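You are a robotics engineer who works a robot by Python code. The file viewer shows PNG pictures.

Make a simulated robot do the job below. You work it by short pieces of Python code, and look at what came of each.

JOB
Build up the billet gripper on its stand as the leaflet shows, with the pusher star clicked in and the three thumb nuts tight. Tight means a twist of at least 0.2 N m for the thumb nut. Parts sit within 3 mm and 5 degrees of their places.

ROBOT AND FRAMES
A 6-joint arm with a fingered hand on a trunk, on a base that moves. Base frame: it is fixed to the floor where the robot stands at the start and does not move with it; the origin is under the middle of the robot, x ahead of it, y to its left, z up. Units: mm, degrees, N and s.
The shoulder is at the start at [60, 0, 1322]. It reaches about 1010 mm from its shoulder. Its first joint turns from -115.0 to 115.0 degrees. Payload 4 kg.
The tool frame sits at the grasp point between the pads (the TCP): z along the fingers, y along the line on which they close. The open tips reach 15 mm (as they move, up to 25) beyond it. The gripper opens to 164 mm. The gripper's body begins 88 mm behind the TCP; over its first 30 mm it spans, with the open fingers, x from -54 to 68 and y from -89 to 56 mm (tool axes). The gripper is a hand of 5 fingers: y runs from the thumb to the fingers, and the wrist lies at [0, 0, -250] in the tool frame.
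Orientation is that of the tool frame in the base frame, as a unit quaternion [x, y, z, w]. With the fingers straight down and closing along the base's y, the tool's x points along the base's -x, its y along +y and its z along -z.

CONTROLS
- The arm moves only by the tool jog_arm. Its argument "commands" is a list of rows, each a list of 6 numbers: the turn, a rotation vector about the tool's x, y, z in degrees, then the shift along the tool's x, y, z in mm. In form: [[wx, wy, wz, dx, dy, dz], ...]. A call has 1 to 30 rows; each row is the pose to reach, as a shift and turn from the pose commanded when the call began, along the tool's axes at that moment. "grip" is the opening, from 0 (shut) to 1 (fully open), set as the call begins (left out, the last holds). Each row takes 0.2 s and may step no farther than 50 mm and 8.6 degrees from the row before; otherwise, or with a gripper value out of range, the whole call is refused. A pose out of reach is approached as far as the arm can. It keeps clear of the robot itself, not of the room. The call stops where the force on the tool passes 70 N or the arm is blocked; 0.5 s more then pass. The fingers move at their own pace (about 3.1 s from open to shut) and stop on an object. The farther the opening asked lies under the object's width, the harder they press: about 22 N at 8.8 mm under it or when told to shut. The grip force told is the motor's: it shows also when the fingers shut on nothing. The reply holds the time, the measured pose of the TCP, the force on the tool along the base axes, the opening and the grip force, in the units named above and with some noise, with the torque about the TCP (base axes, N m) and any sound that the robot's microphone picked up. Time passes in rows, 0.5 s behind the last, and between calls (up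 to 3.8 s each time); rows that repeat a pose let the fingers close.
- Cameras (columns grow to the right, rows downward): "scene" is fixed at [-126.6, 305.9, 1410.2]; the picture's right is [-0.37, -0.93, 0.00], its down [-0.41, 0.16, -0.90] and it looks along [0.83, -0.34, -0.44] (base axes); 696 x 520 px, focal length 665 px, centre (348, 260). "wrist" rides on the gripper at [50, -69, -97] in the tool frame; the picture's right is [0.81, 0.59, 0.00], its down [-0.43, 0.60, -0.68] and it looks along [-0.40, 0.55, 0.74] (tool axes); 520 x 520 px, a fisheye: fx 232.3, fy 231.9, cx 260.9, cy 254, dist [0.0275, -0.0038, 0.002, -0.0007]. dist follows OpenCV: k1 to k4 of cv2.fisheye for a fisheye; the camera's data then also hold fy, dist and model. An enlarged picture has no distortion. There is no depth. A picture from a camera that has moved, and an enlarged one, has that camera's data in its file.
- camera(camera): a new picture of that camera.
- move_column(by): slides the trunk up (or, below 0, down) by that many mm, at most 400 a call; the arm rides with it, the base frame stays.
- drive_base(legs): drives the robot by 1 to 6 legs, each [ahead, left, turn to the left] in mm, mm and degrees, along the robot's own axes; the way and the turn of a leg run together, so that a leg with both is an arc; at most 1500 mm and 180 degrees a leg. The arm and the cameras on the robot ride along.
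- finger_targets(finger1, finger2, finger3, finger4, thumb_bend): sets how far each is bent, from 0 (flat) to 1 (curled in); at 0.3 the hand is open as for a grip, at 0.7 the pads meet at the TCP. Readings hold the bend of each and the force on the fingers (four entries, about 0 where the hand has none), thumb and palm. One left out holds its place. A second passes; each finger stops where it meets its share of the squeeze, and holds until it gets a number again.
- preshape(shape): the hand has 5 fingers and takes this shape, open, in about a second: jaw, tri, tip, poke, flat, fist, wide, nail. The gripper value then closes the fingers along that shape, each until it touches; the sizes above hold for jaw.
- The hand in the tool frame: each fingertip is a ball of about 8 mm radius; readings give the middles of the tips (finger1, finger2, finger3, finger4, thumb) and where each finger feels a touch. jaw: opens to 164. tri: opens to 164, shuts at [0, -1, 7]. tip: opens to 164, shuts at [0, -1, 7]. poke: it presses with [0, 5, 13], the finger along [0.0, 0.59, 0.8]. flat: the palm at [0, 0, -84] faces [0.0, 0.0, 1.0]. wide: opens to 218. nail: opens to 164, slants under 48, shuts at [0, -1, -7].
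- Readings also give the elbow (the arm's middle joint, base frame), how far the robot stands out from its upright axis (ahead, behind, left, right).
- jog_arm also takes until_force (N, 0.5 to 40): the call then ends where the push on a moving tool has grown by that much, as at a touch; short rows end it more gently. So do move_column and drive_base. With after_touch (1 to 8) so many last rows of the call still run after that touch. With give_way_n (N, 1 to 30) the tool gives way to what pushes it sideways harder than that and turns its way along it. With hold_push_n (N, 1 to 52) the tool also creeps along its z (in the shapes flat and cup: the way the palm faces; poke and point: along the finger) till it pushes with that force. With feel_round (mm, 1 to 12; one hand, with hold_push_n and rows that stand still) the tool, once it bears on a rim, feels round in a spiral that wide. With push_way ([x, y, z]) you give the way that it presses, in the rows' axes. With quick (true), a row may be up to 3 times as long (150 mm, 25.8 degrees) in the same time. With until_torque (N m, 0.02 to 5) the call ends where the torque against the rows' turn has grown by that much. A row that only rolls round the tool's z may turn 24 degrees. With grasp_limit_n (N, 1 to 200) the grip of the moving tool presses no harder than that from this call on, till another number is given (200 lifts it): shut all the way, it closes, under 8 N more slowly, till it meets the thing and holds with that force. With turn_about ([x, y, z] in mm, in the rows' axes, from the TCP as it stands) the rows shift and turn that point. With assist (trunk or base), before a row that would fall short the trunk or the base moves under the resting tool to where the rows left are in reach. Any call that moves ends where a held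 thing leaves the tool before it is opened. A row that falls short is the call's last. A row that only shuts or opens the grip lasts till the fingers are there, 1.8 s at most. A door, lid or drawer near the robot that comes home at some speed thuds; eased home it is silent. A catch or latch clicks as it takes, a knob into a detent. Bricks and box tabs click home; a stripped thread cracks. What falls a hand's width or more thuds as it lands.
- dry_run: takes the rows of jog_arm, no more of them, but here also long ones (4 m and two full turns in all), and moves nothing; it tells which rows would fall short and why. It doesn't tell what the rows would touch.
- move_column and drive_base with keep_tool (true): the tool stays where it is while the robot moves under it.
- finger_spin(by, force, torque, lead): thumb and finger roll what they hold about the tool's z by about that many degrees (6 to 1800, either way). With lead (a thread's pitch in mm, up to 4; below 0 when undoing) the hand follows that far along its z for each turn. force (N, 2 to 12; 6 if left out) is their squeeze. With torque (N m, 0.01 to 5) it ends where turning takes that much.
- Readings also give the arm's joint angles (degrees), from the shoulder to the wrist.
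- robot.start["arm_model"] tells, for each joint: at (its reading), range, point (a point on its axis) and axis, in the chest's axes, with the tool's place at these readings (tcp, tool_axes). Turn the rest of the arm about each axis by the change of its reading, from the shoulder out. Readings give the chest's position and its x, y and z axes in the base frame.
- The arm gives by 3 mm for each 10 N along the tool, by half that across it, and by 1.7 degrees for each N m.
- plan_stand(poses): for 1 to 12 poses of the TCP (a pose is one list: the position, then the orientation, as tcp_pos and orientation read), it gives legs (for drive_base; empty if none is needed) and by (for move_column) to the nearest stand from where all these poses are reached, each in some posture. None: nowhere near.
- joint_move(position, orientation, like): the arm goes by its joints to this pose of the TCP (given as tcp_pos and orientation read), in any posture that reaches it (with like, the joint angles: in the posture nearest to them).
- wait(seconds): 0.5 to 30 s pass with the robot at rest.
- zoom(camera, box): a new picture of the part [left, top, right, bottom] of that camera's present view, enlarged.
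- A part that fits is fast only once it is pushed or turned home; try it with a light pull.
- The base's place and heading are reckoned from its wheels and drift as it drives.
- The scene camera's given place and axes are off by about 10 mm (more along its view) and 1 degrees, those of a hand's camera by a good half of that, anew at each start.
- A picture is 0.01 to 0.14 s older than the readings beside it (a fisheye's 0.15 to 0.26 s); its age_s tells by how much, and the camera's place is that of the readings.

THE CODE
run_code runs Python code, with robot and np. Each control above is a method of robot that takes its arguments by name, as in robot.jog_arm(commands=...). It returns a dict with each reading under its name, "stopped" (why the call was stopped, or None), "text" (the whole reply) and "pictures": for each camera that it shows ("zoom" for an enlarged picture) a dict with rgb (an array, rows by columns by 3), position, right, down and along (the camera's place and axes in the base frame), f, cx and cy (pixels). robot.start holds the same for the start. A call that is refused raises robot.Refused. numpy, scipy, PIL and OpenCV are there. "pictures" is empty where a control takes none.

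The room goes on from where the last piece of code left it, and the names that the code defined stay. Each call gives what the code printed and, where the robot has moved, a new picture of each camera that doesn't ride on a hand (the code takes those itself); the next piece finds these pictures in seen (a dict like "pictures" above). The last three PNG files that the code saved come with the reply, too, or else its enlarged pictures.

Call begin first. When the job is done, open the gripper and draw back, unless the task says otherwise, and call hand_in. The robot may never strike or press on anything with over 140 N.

Request:
begin()

```text
The code runs in /workdir/runs/start0.
clock: 0.0
tcp_pos: [489.4, -202.3, 1144.4]
orientation: [0.0, 1.0, 0.0, 0.0]
force: [-0.6, 0.4, -0.1]
ft_torque: [0.02, 0.01, 0.03]
grip_width: 164.3
finger_force: 0.1
shape: jaw
bend: [0.3, 0.3, 0.3, 0.3, 0.3]
finger forces: [0.1, 0.0, 0.0, 0.0, 0.0, 0.0]
fingertips: [[85.3, -27.3, 7.3], [52.8, 73.0, 6.4], [-53.2, 73.3, 7.0], [-85.0, -28.6, 7.0], [-0.3, -89.7, 7.1]]
joint angles: [25.2, 19.0, 0.0, 114.1, 0.0, 46.8, -115.2]
elbow: [197.9, -64.3, 1641.5]
trunk travel left (down, up): [-850.0, 140.0]
robot x, y, heading: [2.1, 2.6, -0.2]
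stands out: [586.0, 308.0, 308.0, 308.0]
chest position: [1.5, -1.1, 1321.8]
chest axes: [[1.0, 0.0, -0.0012], [0.0, 1.0, -0.0001], [0.0012, 0.0001, 1.0]]
at 0 s; pictures: scene
```

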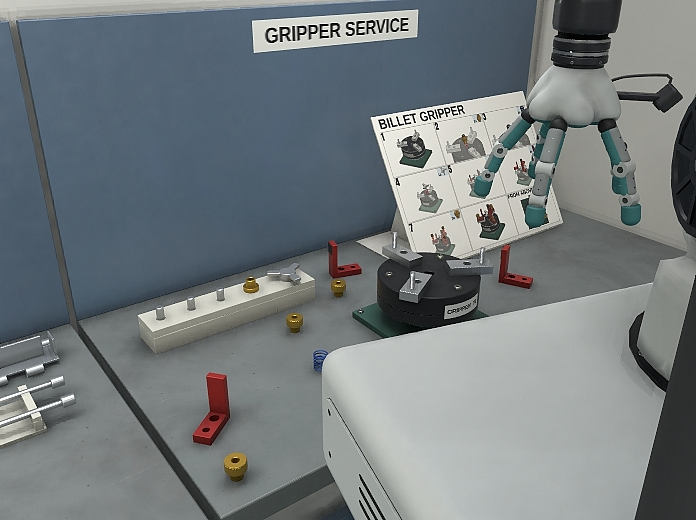

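```python
from PIL import Image
import json
print({k:v for k,v in robot.start.items() if k not in('pictures','text')})
def save(r,name,key=None):
    p=r['pictures']
    k=key or list(p.keys())[0]
    Image.fromarray(p[k]['rgb']).save(name)
    return p[k]
z1=save(robot.zoom(camera='scene',box=[360,80,580,270]),'a.png')
w=save(robot.camera(camera='wrist'),'b.png')
z2=save(robot.zoom(camera='scene',box=[310,210,550,350]),'c.png')
print({k:v for k,v in w.items() if k!='rgb'})
print({k:v for k,v in z1.items() if k!='rgb'},z1['rgb'].shape)
```

```text
{'stopped': None, 'clock': 0.0, 'tcp_pos': [489.4, -202.3, 1144.4], 'orientation': [0.0, 1.0, 0.0, 0.0], 'force': [-0.6, 0.4, -0.1], 'ft_torque': [0.02, 0.01, 0.03], 'grip_width': 164.3, 'finger_force': 0.1, 'shape': 'jaw', 'bend': [0.3, 0.3, 0.3, 0.3, 0.3], 'finger forces': [0.1, 0.0, 0.0, 0.0, 0.0, 0.0], 'fingertips': [[85.3, -27.3, 7.3], [52.8, 73.0, 6.4], [-53.2, 73.3, 7.0], [-85.0, -28.6, 7.0], [-0.3, -89.7, 7.1]], 'joint angles': [25.2, 19.0, 0.0, 114.1, 0.0, 46.8, -115.2], 'elbow': [197.9, -64.3, 1641.5], 'trunk travel left (down, up)': [-850.0, 140.0], 'robot x, y, heading': [2.1, 2.6, -0.2], 'stands out': [586.0, 308.0, 308.0, 308.0], 'chest position': [1.5, -1.1, 1321.8], 'chest axes': [[1.0, 0.0, -0.0012], [0.0, 1.0, -0.0001], [0.0012, 0.0001, 1.0]], 'arm_model': {'at': [25.2, 19.04, 0.0, 114.12, -0.01, 46.83, -115.19], 'range': [[-112.0, 112.0], [-18.0, 155.0], [0.0, 0.0], [2.0, 147.0], [-164.0, 164.0], [-81.0, 81.0], [-172.0, 172.0]], 'point': [[58.6, -0.2, -99.6], [58.5, -0.2, 0.4], [89.6, -14.9, 100.5], [195.6, -64.9, 321.3], [305.1, -116.4, 261.3], [486.8, -201.8, 73.5], [486.8, -201.8, 3.5]], 'axis': [[0.0012, 0.0001, -1.0], [0.4258, 0.9048, 0.0006], [0.0, 0.0, 0.0], [0.4258, 0.9048, 0.0006], [0.6608, -0.3105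, -0.6834], [0.4257, 0.9049, 0.0005], [0.0012, 0.0, -1.0]], 'slides': [False, False, False, False, False, False, False], 'tcp': [487.1, -201.8, -176.5], 'tool_axes': [[-1.0, 0.0, -0.0012], [0.0, 1.0, 0.0], [0.0012, 0.0, -1.0]]}}
{'position': array([ 439.6, -269.9, 1240.5]), 'right': array([-8.082e-01,  5.888e-01, -1.000e-04]), 'down': array([0.4328, 0.5942, 0.678 ]), 'along': array([ 0.3993,  0.548 , -0.7351]), 'f': 232.3, 'cx': 260.9, 'cy': 254.0, 'fy': 231.9, 'dist': array([ 0.0275, -0.0038,  0.002 , -0.0007]), 'model': 'fisheye', 'age_s': 0.186}
{'position': array([-126.6,  305.9, 1410.2]), 'right': array([-0.3726, -0.928 ,  0.    ]), 'down': array([-0.4051,  0.1627, -0.8997]), 'along': array([ 0.8349, -0.3352, -0.4366]), 'f': 1819.5, 'cx': 14.1, 'cy': 492.6, 'age_s': 0.05} (520, 696, 3)
at 0 s; pictures: a.png, b.png, c.png
```

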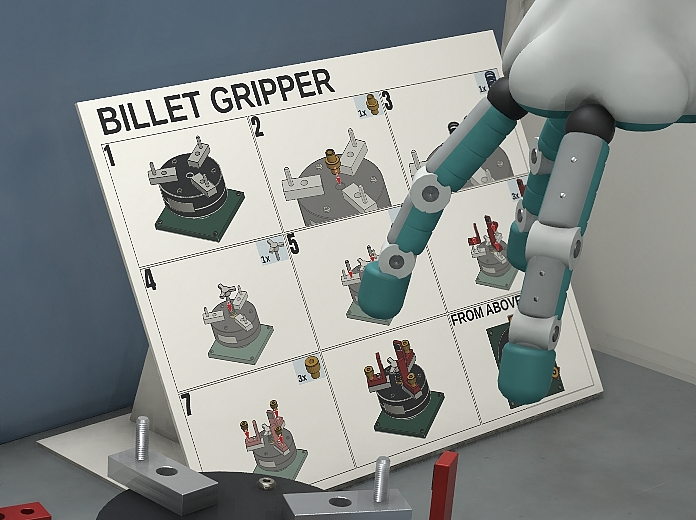

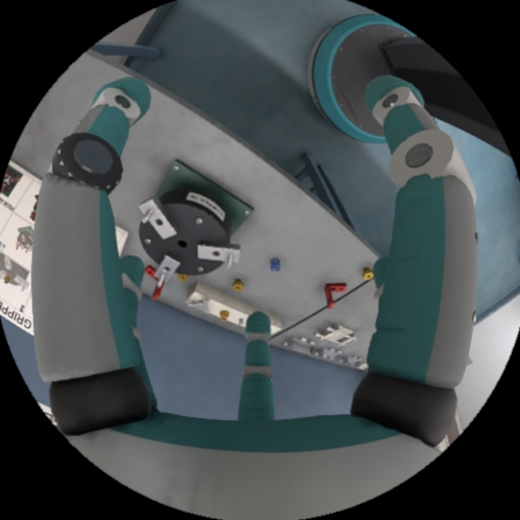

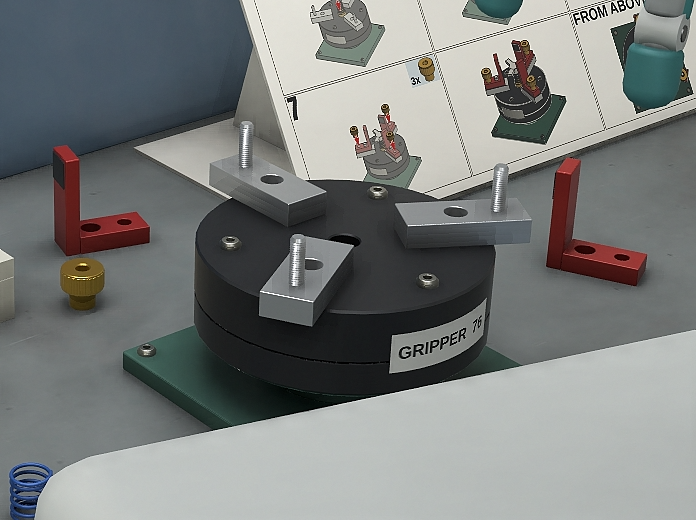

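```python
from scipy.spatial.transform import Rotation as Rot
import cv2
S={'r':robot.start}
def st(r,pr=True):
    S['r']=r
    if pr: print('t',r.get('clock'),'stop',r.get('stopped'),'pos',r['tcp_pos'],'q',r['orientation'],'F',r['force'],'T',r['ft_torque'],'w',r['grip_width'],'ff',r['finger_force'])
    return r
def cur():
    r=S['r']; return np.array(r['tcp_pos'],float),Rot.from_quat(r['orientation'])
def rows_to(p,R=None,step=40,astep=7.5,p0=None,R0=None):
    a,b=cur()
    p0=a if p0 is None else p0; R0=b if R0 is None else R0
    R=R0 if R is None else R
    d=R0.inv().apply(np.array(p,float)-p0); w=(R0.inv()*R).as_rotvec(degrees=True)
    n=int(max(1,np.ceil(np.linalg.norm(d)/step),np.ceil(np.linalg.norm(w)/astep)))
    return [list(map(float,np.r_[w*i/n,d*i/n])) for i in range(1,n+1)]
def go(p,R=None,step=40,astep=7.5,pr=True,**kw):
    rows=rows_to(p,R,step,astep)
    assert len(rows)<=30,len(rows)
    return st(robot.jog_arm(commands=rows,**kw),pr)
r=go([470,-330,1290])
print(r['text'])
z=save(robot.zoom(camera='scene',box=[365,85,575,265]),'a.png')
z=save(robot.zoom(camera='scene',box=[425,100,540,186]),'b.png')
z=save(robot.zoom(camera='scene',box=[455,165,570,251]),'c.png')
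```

```text
t 1.6 stop None pos [469.7, -328.3, 1288.3] q [0.0, 1.0, 0.001, 0.0] F [-0.3, 0.0, 0.0] T [0.0, -0.01, -0.03] w 164.3 ff 0.1
clock: 1.6
tcp_pos: [469.7, -328.3, 1288.3]
orientation: [0.0, 1.0, 0.001, 0.0]
force: [-0.3, 0.0, 0.0]
ft_torque: [0.0, -0.01, -0.03]
grip_width: 164.3
finger_force: 0.1
shape: jaw
bend: [0.3, 0.3, 0.3, 0.3, 0.3]
finger forces: [0.0, 0.0, 0.0, 0.1, 0.1, 0.0]
fingertips: [[85.3, -27.3, 7.3], [52.8, 73.0, 6.4], [-53.2, 73.3, 7.0], [-85.0, -28.6, 7.0], [-0.3, -89.7, 7.1]]
joint angles: [38.8, 15.9, 0.0, 95.4, 0.0, 68.8, -128.8]
elbow: [164.5, -86.0, 1650.9]
joints allow a turn about the tool's z of: [300.0, -40.0]
trunk travel left (down, up): [-850.0, 140.0]
robot x, y, heading: [2.1, 2.6, -0.2]
stands out: [567.0, 308.0, 308.0, 428.0]
chest position: [1.4, -1.5, 1321.8]
chest axes: [[1.0, 0.0, -0.0011], [0.0, 1.0, 0.0002], [0.0011, -0.0002, 1.0]]
at 2 s; pictures: scene, a.png, b.png, c.png
```

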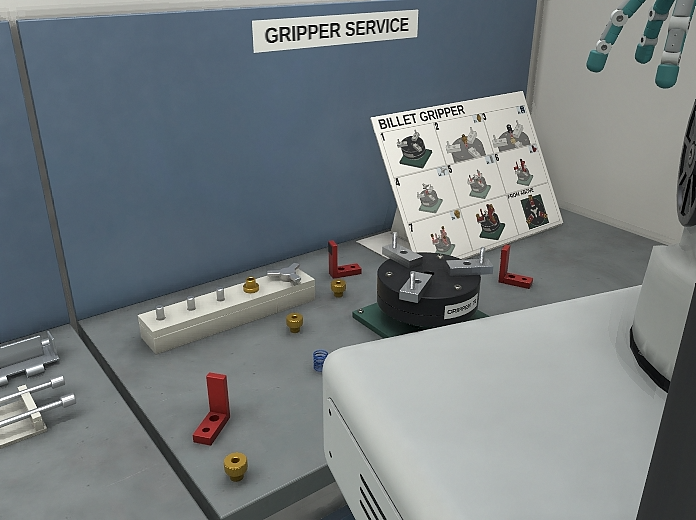

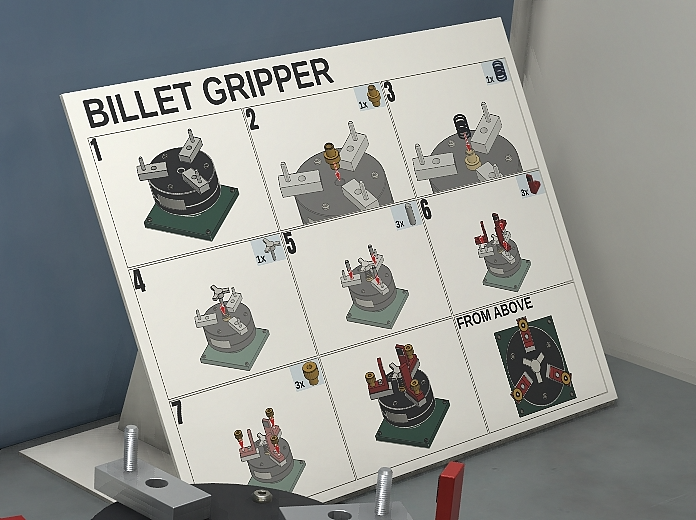

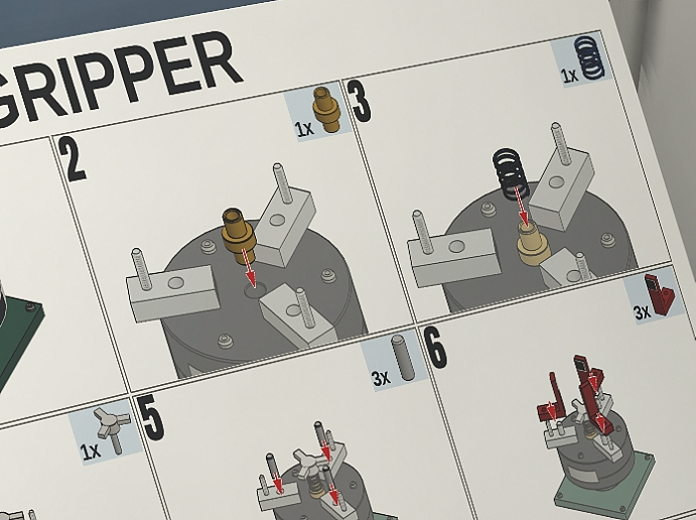

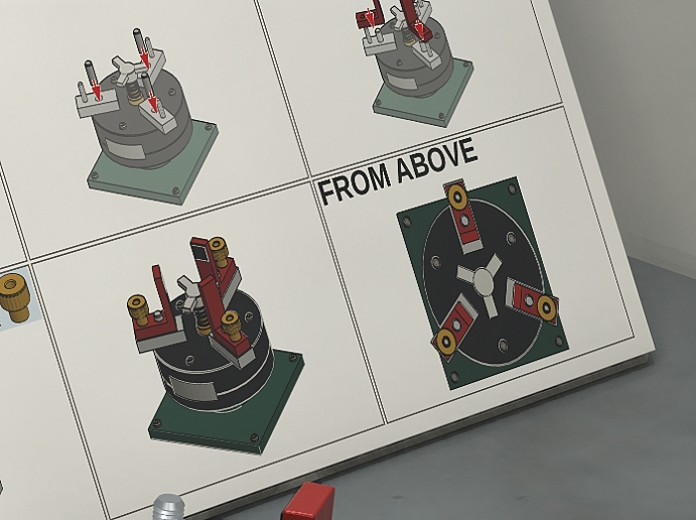

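```python
def zoomsave(cam,box,name,up=1):
    r=robot.zoom(camera=cam,box=box)
    p=r['pictures']['zoom'] if 'zoom' in r['pictures'] else list(r['pictures'].values())[0]
    im=Image.fromarray(p['rgb'])
    if up!=1: im=im.resize((int(im.width*up),int(im.height*up)),Image.LANCZOS)
    im.save(name); return p
z=zoomsave('scene',[390,150,506,237],'a.png',1.6)
z=zoomsave('scene',[455,135,571,222],'b.png',1.6)
z=zoomsave('scene',[410,185,526,272],'c.png',1.6)
```

```text
at 2 s; pictures: a.png, b.png, c.png
```

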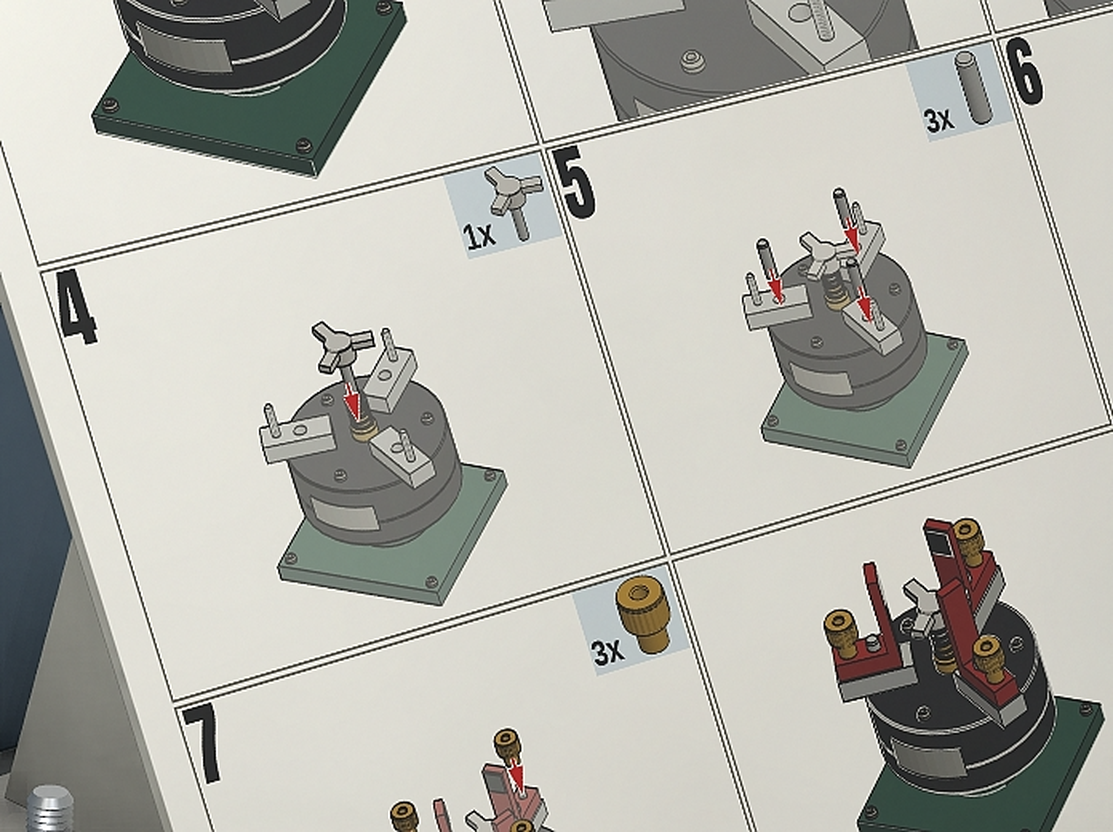

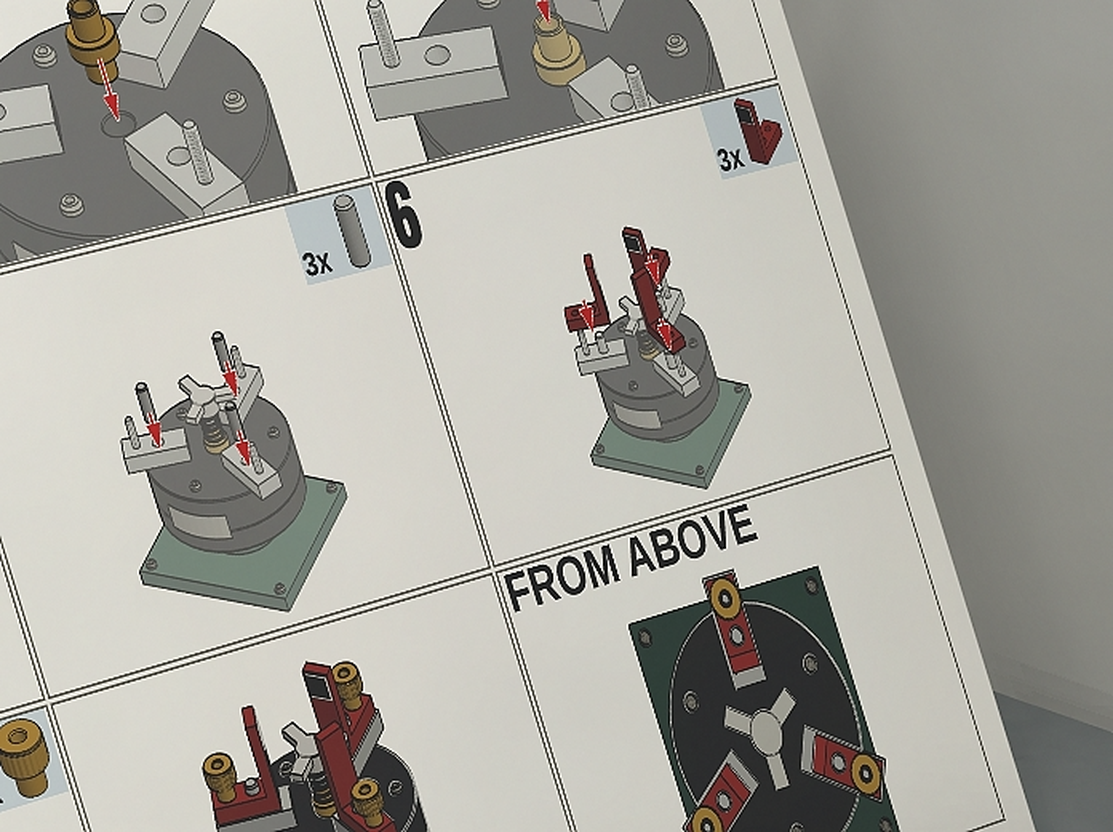

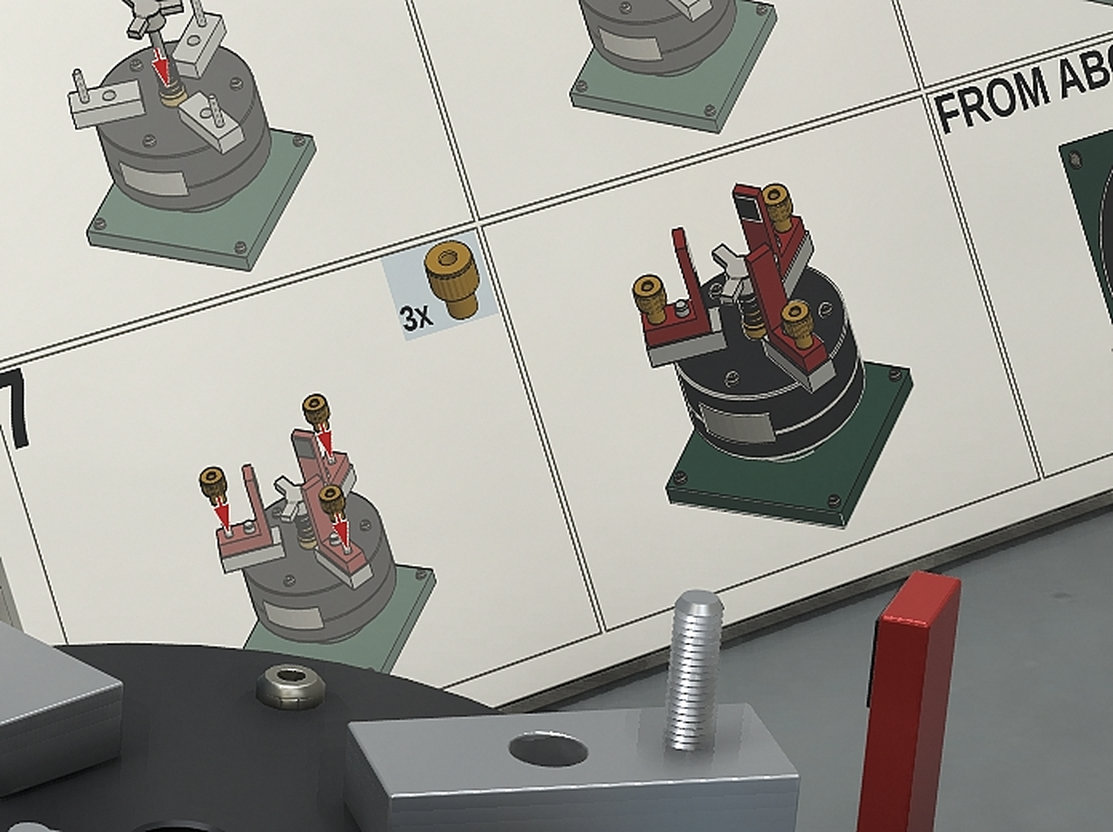

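```python
zA=zoomsave('scene',[130,275,246,362],'a.png',1.4)
zB=zoomsave('scene',[235,250,351,337],'b.png',1.4)
zC=zoomsave('scene',[160,360,326,485],'c.png',1.4)
```

```text
at 2 s; pictures: a.png, b.png, c.png
```

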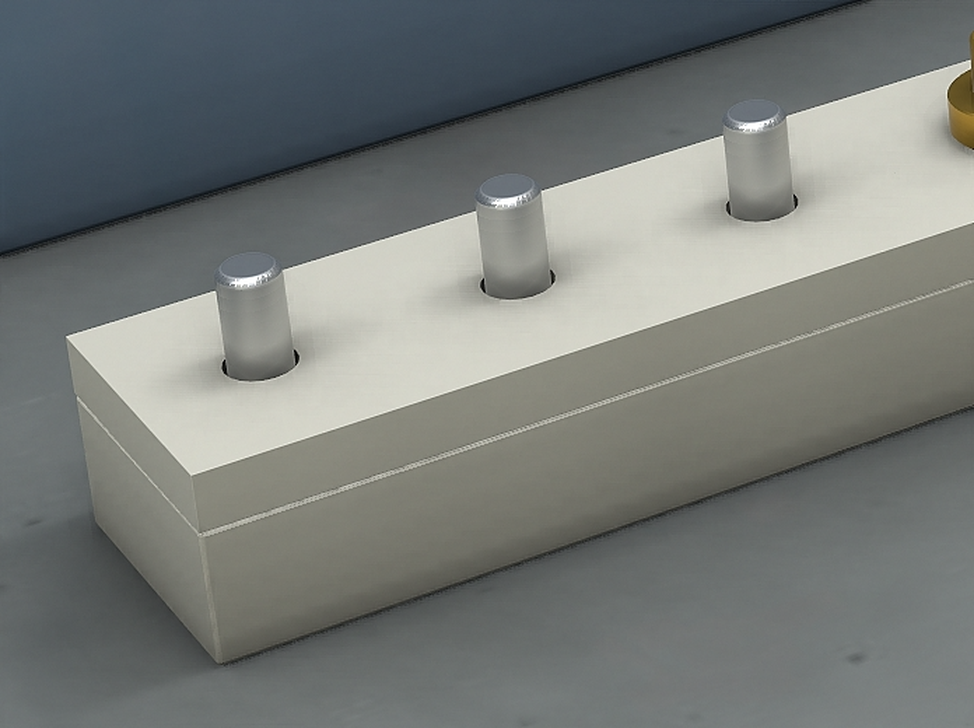

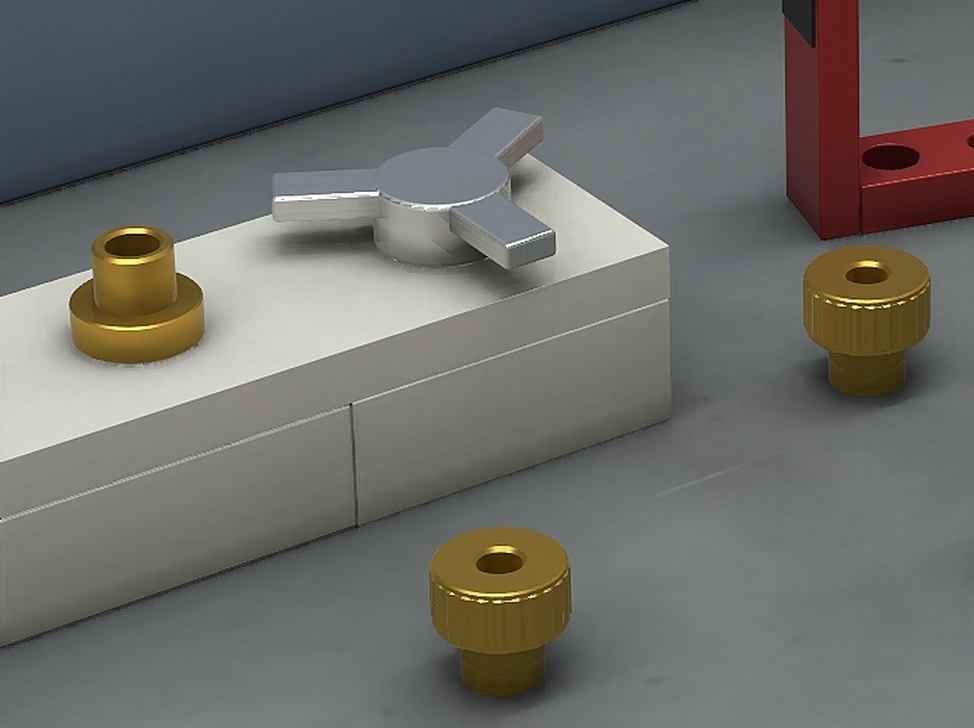

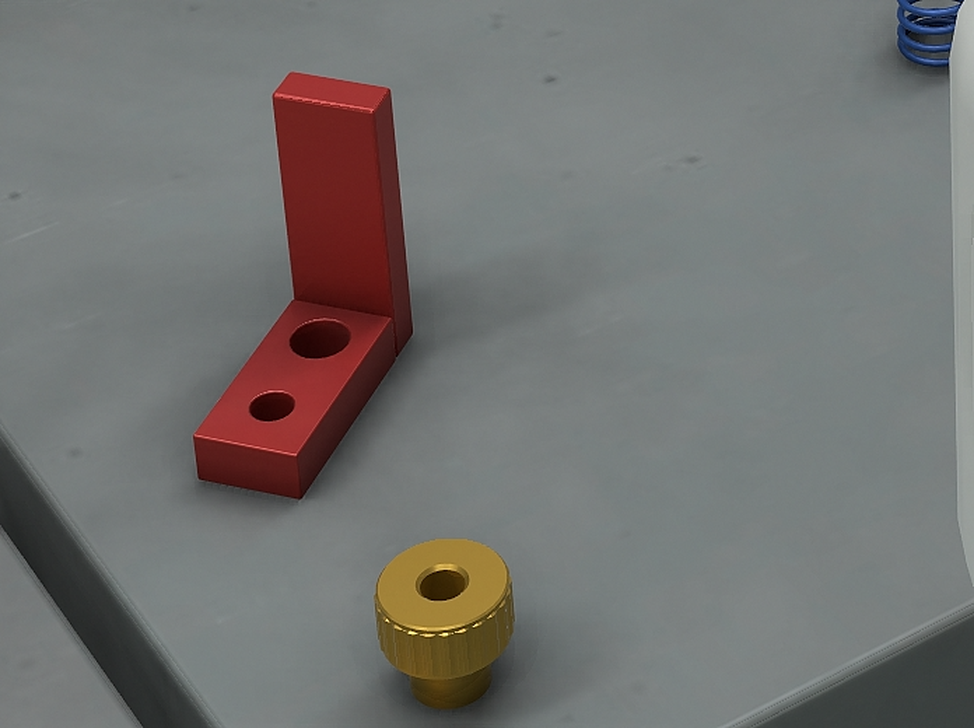

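```python
def ray(p,u,v):
    if p.get('model')=='fisheye':
        K=np.array([[p['f'],0,p['cx']],[0,p['fy'],p['cy']],[0,0,1]])
        x=(u-p['cx'])/p['f']; y=(v-p['cy'])/p['fy']; td=np.hypot(x,y); th=td; k=p['dist']
        for _ in range(20):
            th=td/(1+k[0]*th**2+k[1]*th**4+k[2]*th**6+k[3]*th**8)
        d=np.array([np.sin(th)*x/td,np.sin(th)*y/td,np.cos(th)])
    else:
        d=np.array([(u-p['cx'])/p['f'],(v-p['cy'])/p.get('fy',p['f']),1.])
    d=d[0]*np.array(p['right'])+d[1]*np.array(p['down'])+d[2]*np.array(p['along'])
    return np.array(p['position'],float),d/np.linalg.norm(d)
def proj(p,X):
    X=np.array(X,float)-p['position']
    c=np.array([X@p['right'],X@p['down'],X@p['along']])
    if p.get('model')=='fisheye':
        rr=np.hypot(c[0],c[1]); th=np.arctan2(rr,c[2]); k=p['dist']
        td=th*(1+k[0]*th**2+k[1]*th**4+k[2]*th**6+k[3]*th**8)
        return np.array([p['cx']+p['f']*td*c[0]/rr,p['cy']+p['fy']*td*c[1]/rr])
    return np.array([p['cx']+p['f']*c[0]/c[2],p['cy']+p.get('fy',p['f'])*c[1]/c[2]])
def tri(rs):
    A=np.zeros((3,3));b=np.zeros(3)
    for o,d in rs:
        M=np.eye(3)-np.outer(d,d);A+=M;b+=M@o
    X=np.linalg.solve(A,b)
    return X,[float(np.linalg.norm(np.cross(X-o,d))) for o,d in rs]
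def onz(p,u,v,z):
    o,d=ray(p,u,v);return o+d*(z-o[2])/d[2]
sc=robot.start['pictures']['scene']
for n,a,b in [('hole',(429,273),(182,243)),('nutA',(295,318),(238,285)),('spring',(321,358),(275,264)),('nutC',(235,460),(369,273)),('bush',(251,281),(225,315))]:
    print(n,tri([ray(sc,*a),ray(w,*b)]))
print(robot.start['pictures'].keys(), seen['scene']['position'])
```

```text
hole (array([ 688.45545457, -153.62318995,  943.14741886]), [6.302896279006936, 6.302896279007103])
nutA (array([740.27866998,  49.40861234, 875.67164692]), [3.539441313535084, 3.5394413135351326])
spring (array([629.64961299,  46.50421907, 869.76090186]), [3.795302210147753, 3.7953022101477067])
nutC (array([457.33668066, 209.34910647, 878.47500269]), [0.20118083668468215, 0.20118083668476164])
bush (array([822.58733203,  96.02871924, 909.61929383]), [2.7457010593071556, 2.7457010593073004])
dict_keys(['scene', 'wrist']) [-126.6  305.9 1410.2]
at 2 s; pictures: none, as the robot has not moved
```

```python
for uv in [(100,57),(200,113),(300,185),(370,250)]: print('edge',onz(w,*uv,860).round())
for n,uv,z in [('corner',(220,517),860),('edge',(325,468),860),('jawL',(210,435),860),('jawM',(345,275),860),('jawR',(515,285),860),('nutB',(339,295),860),('nutA',(295,331),860),('nutC',(236,478),860),('spring',(321,371),860),('d1',(160,319),895),('d2',(191,309),895),('d3',(221,300),895),('bush',(251,291),895),('star',(287,279),895),('wall1',(80,320),860),('wall2',(380,228),860),('leaf1',(420,275),860),('leaf2',(564,222),860)]:
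    print(n,onz(sc,*uv,z).round())
q=[0,1,0,0]
print(robot.plan_stand(poses=[[830,240,900]+q,[840,40,900]+q,[860,-40,880]+q,[457,209,870]+q,[688,-154,1050]+q,[720,-300,880]+q,[830,240,1000]+q]))
```

```text
edge [ 601. -486.  860.]
edge [ 546. -286.  860.]
edge [490. -82. 860.]
edge [431. 154. 860.]
corner [399. 240. 860.]
edge [426. 113. 860.]
jawL [532. 224. 860.]
jawM [870. -88. 860.]
jawR [ 723. -352.  860.]
nutB [804. -51. 860.]
nutA [722.  54. 860.]
nutC [449. 212. 860.]
spring [607.  52. 860.]
d1 [776. 248. 895.]
d2 [788. 199. 895.]
d3 [799. 150. 895.]
bush [810.  99. 895.]
star [829.  32. 895.]
wall1 [881. 363. 860.]
wall2 [1044. -236.  860.]
leaf1 [ 819. -214.  860.]
leaf2 [ 926. -617.  860.]
{'stopped': None, 'text': 'legs: [[300.0, -150.0, 0.0]]\nby: -100.0', 'legs': [[300.0, -150.0, 0.0]], 'by': -100.0, 'pictures': {}}
at 2 s; pictures: scene
```

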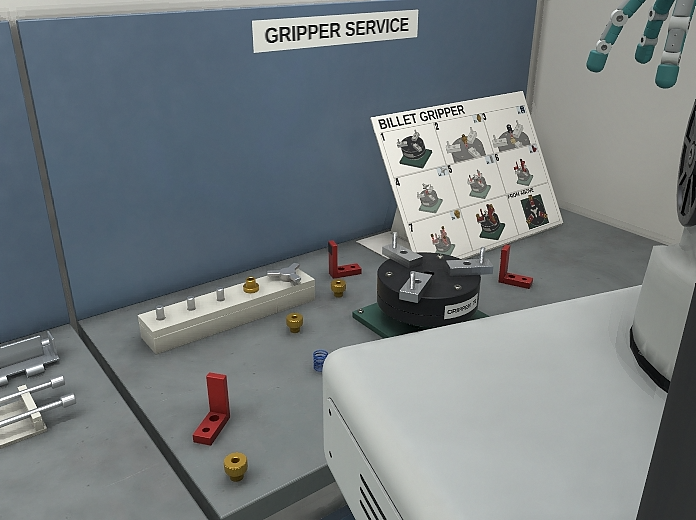

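```python
for uv in [(303,157),(297,178),(350,225),(158,52),(130,50),(165,5),(312,80),(345,138)]: print(uv,onz(w,*uv,0).round(),onz(w,*uv,250).round())
w2=save(robot.camera(camera='wrist'),'a.png')
Image.fromarray(w2['rgb']).resize((1040,1040),Image.LANCZOS).save('a.png')
Image.fromarray(w['rgb']).resize((1040,1040),Image.LANCZOS).save('b.png')
print(onz(sc,328,358,1222),onz(sc,650,285,1222))
```

```text
(303, 157) [498. 204.   0.] [487. 108. 250.]
(297, 178) [594. 295.   0.] [563. 181. 250.]
(350, 225) [464. 795.   0.] [459. 580. 250.]
(158, 52) [ 730. -721.    0.] [ 671. -630.  250.]
(130, 50) [ 824. -852.    0.] [ 747. -734.  250.]
(165, 5) [ 541. -893.    0.] [ 521. -767.  250.]
(312, 80) [ 236. -129.    0.] [ 277. -157.  250.]
(345, 138) [242. 231.   0.] [282. 130. 250.]
[ 133.39996117  212.2350526  1222.        ] [ 133.59853007    5.59914589 1222.        ]
at 2 s; pictures: a.png, b.png
```

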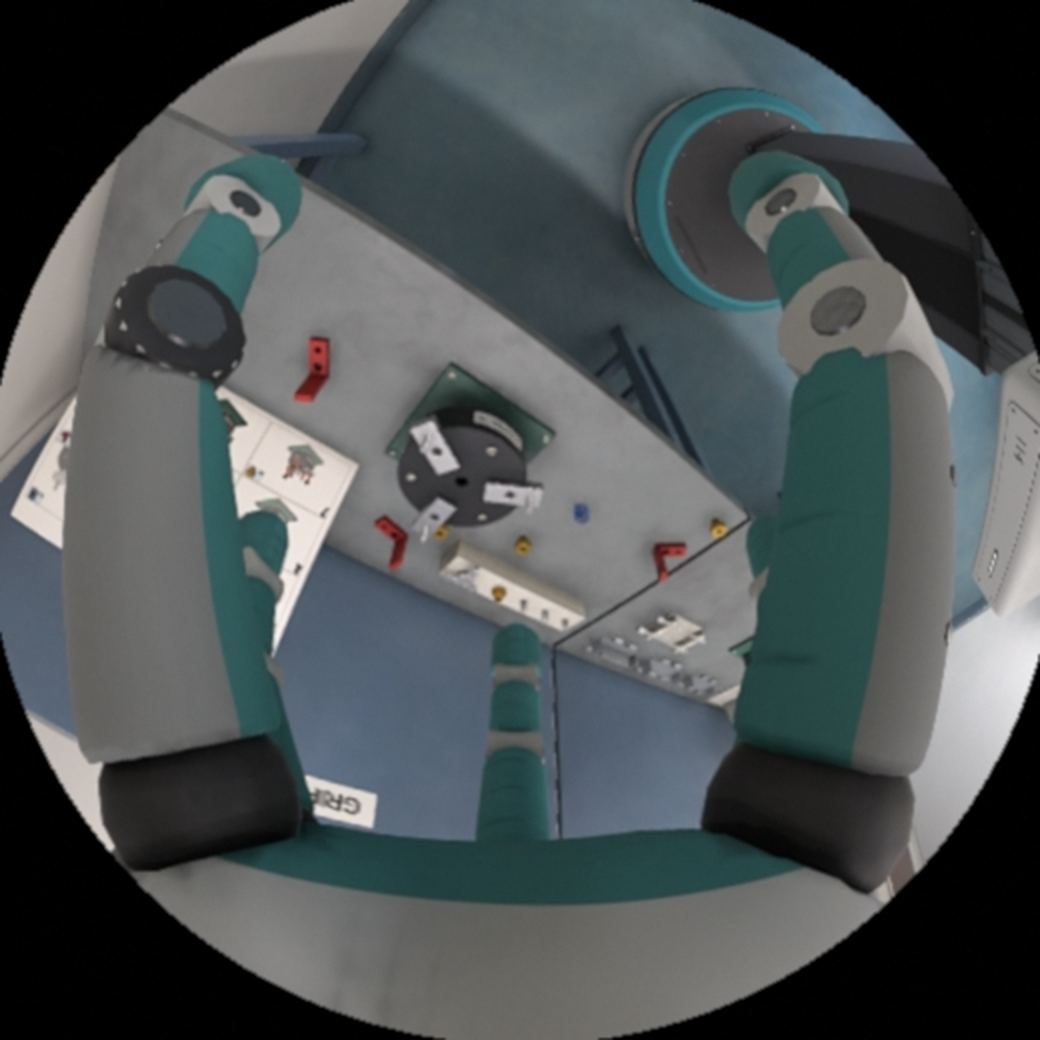

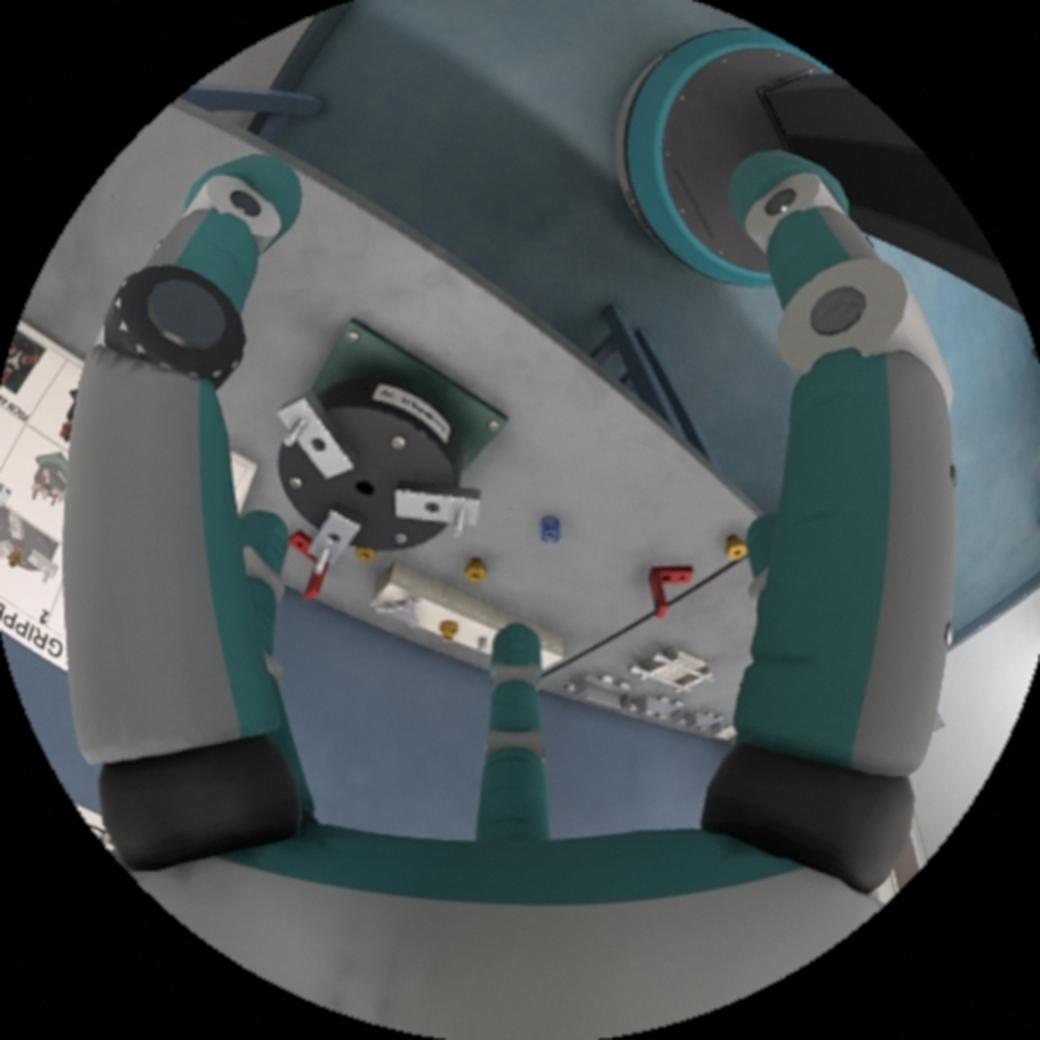

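```python
print(tri([ray(w,305,154),ray(w2,308,163)]))
r=st(robot.drive_base(legs=[[140,-20,0]]))
print(r['text'])
print(r['pictures'].keys())
p=robot.camera(camera='scene')['pictures']['scene'];print({k:v for k,v in p.items() if k!='rgb'})
```

```text
(array([ 483.96460255,  262.89857934, -181.37944731]), [1.9002828384569603, 1.9002828384568404])
t 3.3 stop None pos [605.0, -347.7, 1290.7] q [0.0, 1.0, 0.0, 0.001] F [-0.6, 0.3, 0.0] T [0.02, -0.01, 0.0] w 164.3 ff 0.1
clock: 3.3
tcp_pos: [605.0, -347.7, 1290.7]
orientation: [0.0, 1.0, 0.0, 0.001]
force: [-0.6, 0.3, 0.0]
ft_torque: [0.02, -0.01, 0.0]
grip_width: 164.3
finger_force: 0.1
shape: jaw
bend: [0.3, 0.3, 0.3, 0.3, 0.3]
finger forces: [0.0, 0.0, 0.1, 0.0, 0.0, 0.0]
fingertips: [[85.3, -27.3, 7.3], [52.8, 73.0, 6.4], [-53.2, 73.3, 7.0], [-85.0, -28.6, 7.0], [-0.3, -89.7, 7.1]]
joint angles: [38.9, 15.5, 0.0, 95.7, 0.0, 68.7, -128.9]
elbow: [300.4, -103.4, 1648.4]
trunk travel left (down, up): [-850.0, 140.0]
robot x, y, heading: [139.8, -19.0, 0.0]
stands out: [563.0, 340.0, 308.0, 428.0]
chest position: [137.6, -19.2, 1321.7]
chest axes: [[1.0, 0.0004, 0.0002], [-0.0004, 1.0, -0.0001], [-0.0002, 0.0001, 1.0]]
dict_keys([])
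{'position': array([-126.6,  305.9, 1410.2]), 'right': array([-0.3726, -0.928 ,  0.    ]), 'down': array([-0.4051,  0.1627, -0.8997]), 'along': array([ 0.8349, -0.3352, -0.4366]), 'f': 664.8, 'cx': 348.0, 'cy': 260.0, 'age_s': 0.054}
at 3 s; pictures: scene
```

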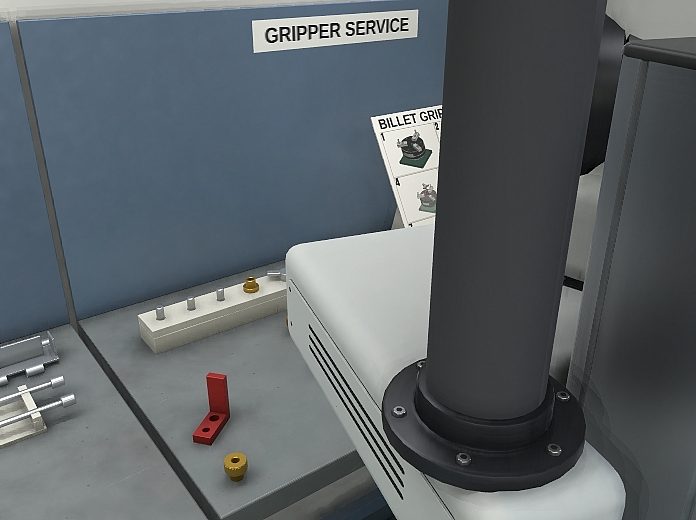

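```python
go([560,-100,1290])
r=st(robot.drive_base(legs=[[80,-150,0]]))
r=st(robot.move_column(by=-90))
print(r['text'])
```

```text
t 5.2 stop None pos [561.7, -97.1, 1290.8] q [0.0, 1.0, -0.001, 0.0] F [0.6, 0.0, 0.8] T [0.01, -0.02, 0.05] w 164.3 ff 0.0
t 7.1 stop None pos [641.7, -249.3, 1289.7] q [0.001, 1.0, 0.0, 0.0] F [-0.2, 0.3, -0.1] T [-0.01, 0.01, -0.02] w 164.3 ff 0.2
t 8.8 stop None pos [640.9, -247.8, 1200.1] q [0.001, 1.0, -0.001, 0.0] F [-0.2, 0.3, 1.3] T [-0.03, 0.04, 0.0] w 164.3 ff 0.0
clock: 8.8
tcp_pos: [640.9, -247.8, 1200.1]
orientation: [0.001, 1.0, -0.001, 0.0]
force: [-0.2, 0.3, 1.3]
ft_torque: [-0.03, 0.04, 0.0]
grip_width: 164.3
finger_force: 0.0
shape: jaw
bend: [0.3, 0.3, 0.3, 0.3, 0.3]
finger forces: [0.0, 0.0, 0.0, 0.0, 0.0, 0.0]
fingertips: [[85.2, -28.6, 7.7], [52.8, 73.0, 6.4], [-53.2, 73.3, 7.0], [-85.0, -28.6, 7.0], [-0.3, -89.7, 7.1]]
joint angles: [12.4, -8.1, 0.0, 123.1, 0.0, 65.0, -102.4]
elbow: [265.9, -164.1, 1587.5]
trunk travel left (down, up): [-760.0, 230.0]
robot x, y, heading: [217.3, -169.7, -0.2]
stands out: [520.0, 340.0, 308.0, 308.0]
chest position: [216.7, -167.9, 1231.9]
chest axes: [[1.0, -0.0016, -0.0005], [0.0016, 1.0, -0.0006], [0.0005, 0.0006, 1.0]]
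at 9 s; pictures: scene
```

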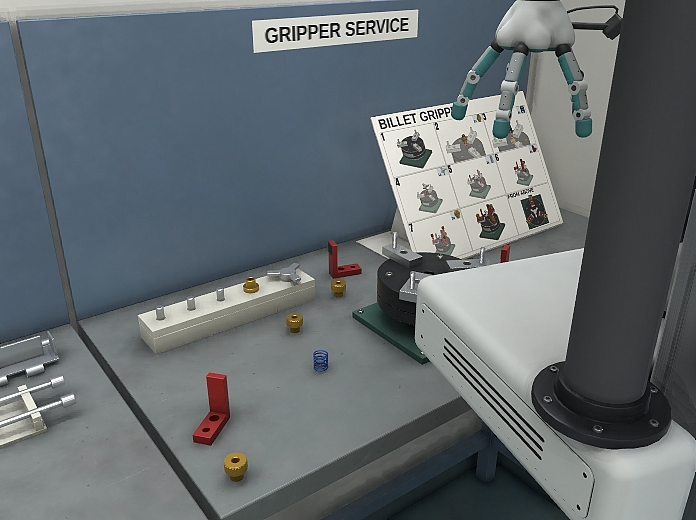

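```python
def sh(r,d): return (r[0]-np.array(d),r[1])
print(tri([sh(ray(sc,330,358),[1.5,-1,0]),sh(ray(sc,292,250),[137.6,-19.2,0]),sh(ray(sc,424,283),[216.7,-168,-90])]))
print(tri([sh(ray(sc,485,440),[137.6,-19.2,0]),sh(ray(sc,602,400),[216.7,-168,-90])]))
c=tri([sh(ray(sc,330,358),[1.5,-1,0]),sh(ray(sc,292,250),[137.6,-19.2,0]),sh(ray(sc,424,283),[216.7,-168,-90])])[0]
for b in [(217,-170,-90,0),(190,-200,-90,0),(217,-240,-90,0),(217,-170,-150,0),(217,-170,-90,25),(200,-190,-120,20)]:
    Rz=Rot.from_euler('z',b[3],degrees=True)
    print(b,[proj(sc,Rz.apply(x)+b[:3]).round() for x in (c,c*[1,0,1],c*[1,-1,1])])
```

```text
(array([ 137.1083381 ,  207.12528293, 1214.92345332]), [3.5196133208390634, 1.5349507030327556, 3.1654536376220723])
(array([ -92.09665769,  199.40399333, 1235.46086617]), [4.002774860232995, 4.002774860232864])
(217, -170, -90, 0) [array([424., 280.]), array([603., 245.]), array([748., 217.])]
(190, -200, -90, 0) [array([467., 287.]), array([645., 251.]), array([789., 221.])]
(217, -240, -90, 0) [array([489., 267.]), array([655., 235.]), array([792., 208.])]
(217, -170, -150, 0) [array([421., 335.]), array([593., 296.]), array([735., 264.])]
(217, -170, -90, 25) [array([440., 343.]), array([565., 259.]), array([646., 204.])]
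(200, -190, -120, 20) [array([461., 366.]), array([594., 286.]), array([684., 231.])]
at 9 s; pictures: none, as the robot has not moved
```

```python
r=st(robot.drive_base(legs=[[0,0,20]]))
r=st(robot.move_column(by=-55))
print(r['text'])
```

```text
t 10.2 stop None pos [641.1, -97.5, 1200.2] q [-0.175, 0.985, -0.001, -0.001] F [0.4, 0.0, 0.6] T [0.0, -0.03, 0.0] w 164.3 ff 0.1
t 11.4 stop None pos [642.3, -96.3, 1145.9] q [-0.175, 0.985, -0.001, -0.001] F [-0.3, -0.4, -0.3] T [0.04, 0.01, -0.03] w 164.3 ff 0.1
clock: 11.4
tcp_pos: [642.3, -96.3, 1145.9]
orientation: [-0.175, 0.985, -0.001, -0.001]
force: [-0.3, -0.4, -0.3]
ft_torque: [0.04, 0.01, -0.03]
grip_width: 164.3
finger_force: 0.1
shape: jaw
bend: [0.3, 0.3, 0.3, 0.3, 0.3]
finger forces: [0.1, 0.0, 0.1, 0.0, 0.0, 0.0]
fingertips: [[85.6, -27.6, 7.4], [52.8, 73.0, 6.4], [-53.2, 73.3, 7.0], [-85.0, -28.6, 7.0], [-0.3, -89.7, 7.1]]
joint angles: [12.4, -8.1, 0.0, 123.2, 0.0, 64.9, -102.4]
elbow: [263.8, -148.7, 1535.3]
trunk travel left (down, up): [-705.0, 285.0]
robot x, y, heading: [217.3, -169.5, 20.1]
stands out: [520.0, 352.0, 308.0, 320.0]
chest position: [216.5, -168.0, 1176.6]
chest axes: [[0.9387, 0.3449, -0.0005], [-0.3449, 0.9387, -0.0006], [0.0002, 0.0008, 1.0]]
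at 11 s; pictures: scene
```

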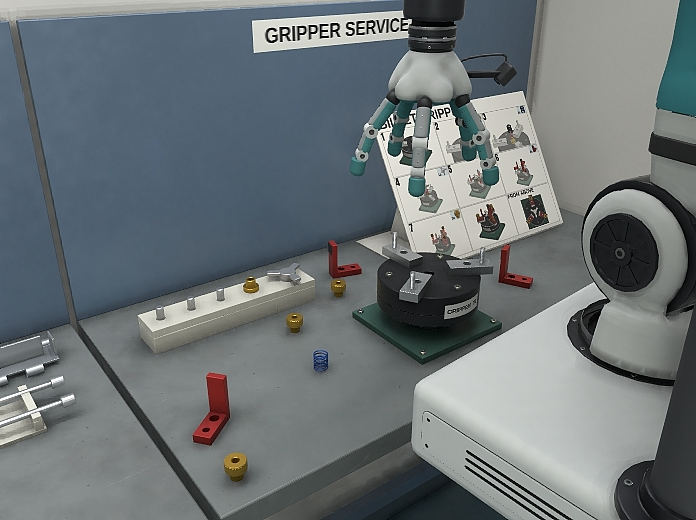

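```python
Z6=[0.]*6
def tips(r): return {k:r[k] for k in('grip_width','bend','fingertips')}
r=st(robot.preshape(shape='tip'));print(tips(r))
for g in (0.5,0.3,0.15,0.06,0.0):
    r=robot.jog_arm(commands=[Z6]*2,grip=g);S['r']=r;print(g,r['clock'],tips(r))
    if g==0.15:
        p=robot.camera(camera='wrist')['pictures']['wrist'];Image.fromarray(p['rgb']).resize((1040,1040),Image.LANCZOS).save('a.png')
        zoomsave('scene',[340,60,540,210],'b.png',1.3)
print(r['text'])
```

```text
t 12.3 stop None pos [642.3, -96.3, 1145.5] q [-0.175, 0.985, -0.001, -0.001] F [-0.2, 0.3, -1.3] T [0.01, 0.02, -0.01] w 164.3 ff 0.0
{'grip_width': 164.3, 'bend': [0.11, 0.3, 0.3, 0.11, 0.22], 'fingertips': [[108.3, -36.1, -6.5], [52.8, 73.0, 6.4], [-53.2, 73.3, 7.0], [-108.6, -35.5, -6.7], [-0.3, -89.7, 7.1]]}
0.5 15.5 {'grip_width': 81.6, 'bend': [0.0, 0.5, 0.5, 0.0, 0.5], 'fingertips': [[111.3, -35.7, -9.2], [28.9, 39.5, 6.4], [-29.6, 38.4, 5.4], [-109.9, -36.3, -9.0], [-0.2, -48.8, 7.3]]}
0.3 17.1 {'grip_width': 48.1, 'bend': [0.01, 0.59, 0.59, 0.01, 0.58], 'fingertips': [[111.0, -35.9, -9.7], [17.9, 25.0, 5.9], [-17.5, 24.5, 6.1], [-110.3, -36.4, -9.5], [-0.3, -30.9, 6.3]]}
0.15 18.6 {'grip_width': 25.4, 'bend': [0.0, 0.64, 0.64, 0.0, 0.64], 'fingertips': [[111.4, -36.9, -10.5], [12.6, 16.1, 5.7], [-12.2, 15.6, 5.2], [-111.6, -37.4, -10.4], [0.0, -19.3, 5.6]]}
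0.06 20.0 {'grip_width': 9.1, 'bend': [0.0, 0.68, 0.68, 0.0, 0.68], 'fingertips': [[113.1, -37.1, -10.4], [8.5, 9.7, 5.5], [-8.1, 9.7, 5.3], [-112.5, -37.1, -11.9], [0.0, -13.6, 6.8]]}
0.0 21.1 {'grip_width': 0.1, 'bend': [0.11, 0.69, 0.69, 0.11, 0.7], 'fingertips': [[107.6, -34.9, -5.8], [6.9, 6.4, 7.8], [-5.2, 6.1, 7.5], [-107.2, -35.1, -6.3], [-0.6, -1.7, 4.3]]}
clock: 21.1
tcp_pos: [641.5, -96.8, 1145.3]
orientation: [-0.175, 0.985, -0.001, -0.001]
force: [-0.3, -0.7, 1.2]
mean force: [-0.29, -0.04, -0.28]
ft_torque: [-0.02, 0.01, -0.01]
grip_width: 0.1
finger_force: 21.8
shape: tip
bend: [0.11, 0.69, 0.69, 0.11, 0.7]
finger forces: [0.0, 0.1, 0.0, 0.0, 0.0, 0.1]
fingertips: [[107.6, -34.9, -5.8], [6.9, 6.4, 7.8], [-5.2, 6.1, 7.5], [-107.2, -35.1, -6.3], [-0.6, -1.7, 4.3]]
joint angles: [12.5, -8.1, 0.0, 123.2, 0.0, 65.0, -102.5]
elbow: [260.3, -147.0, 1531.0]
joints allow a turn about the tool's z of: [270.0, -70.0]
trunk travel left (down, up): [-705.0, 285.0]
robot x, y, heading: [217.3, -169.5, 20.1]
stands out: [543.0, 352.0, 308.0, 320.0]
chest position: [216.5, -168.0, 1176.6]
chest axes: [[0.9386, 0.3449, -0.0005], [-0.3449, 0.9386, -0.0007], [0.0003, 0.0008, 1.0]]
at 21 s; pictures: scene, a.png, b.png
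```

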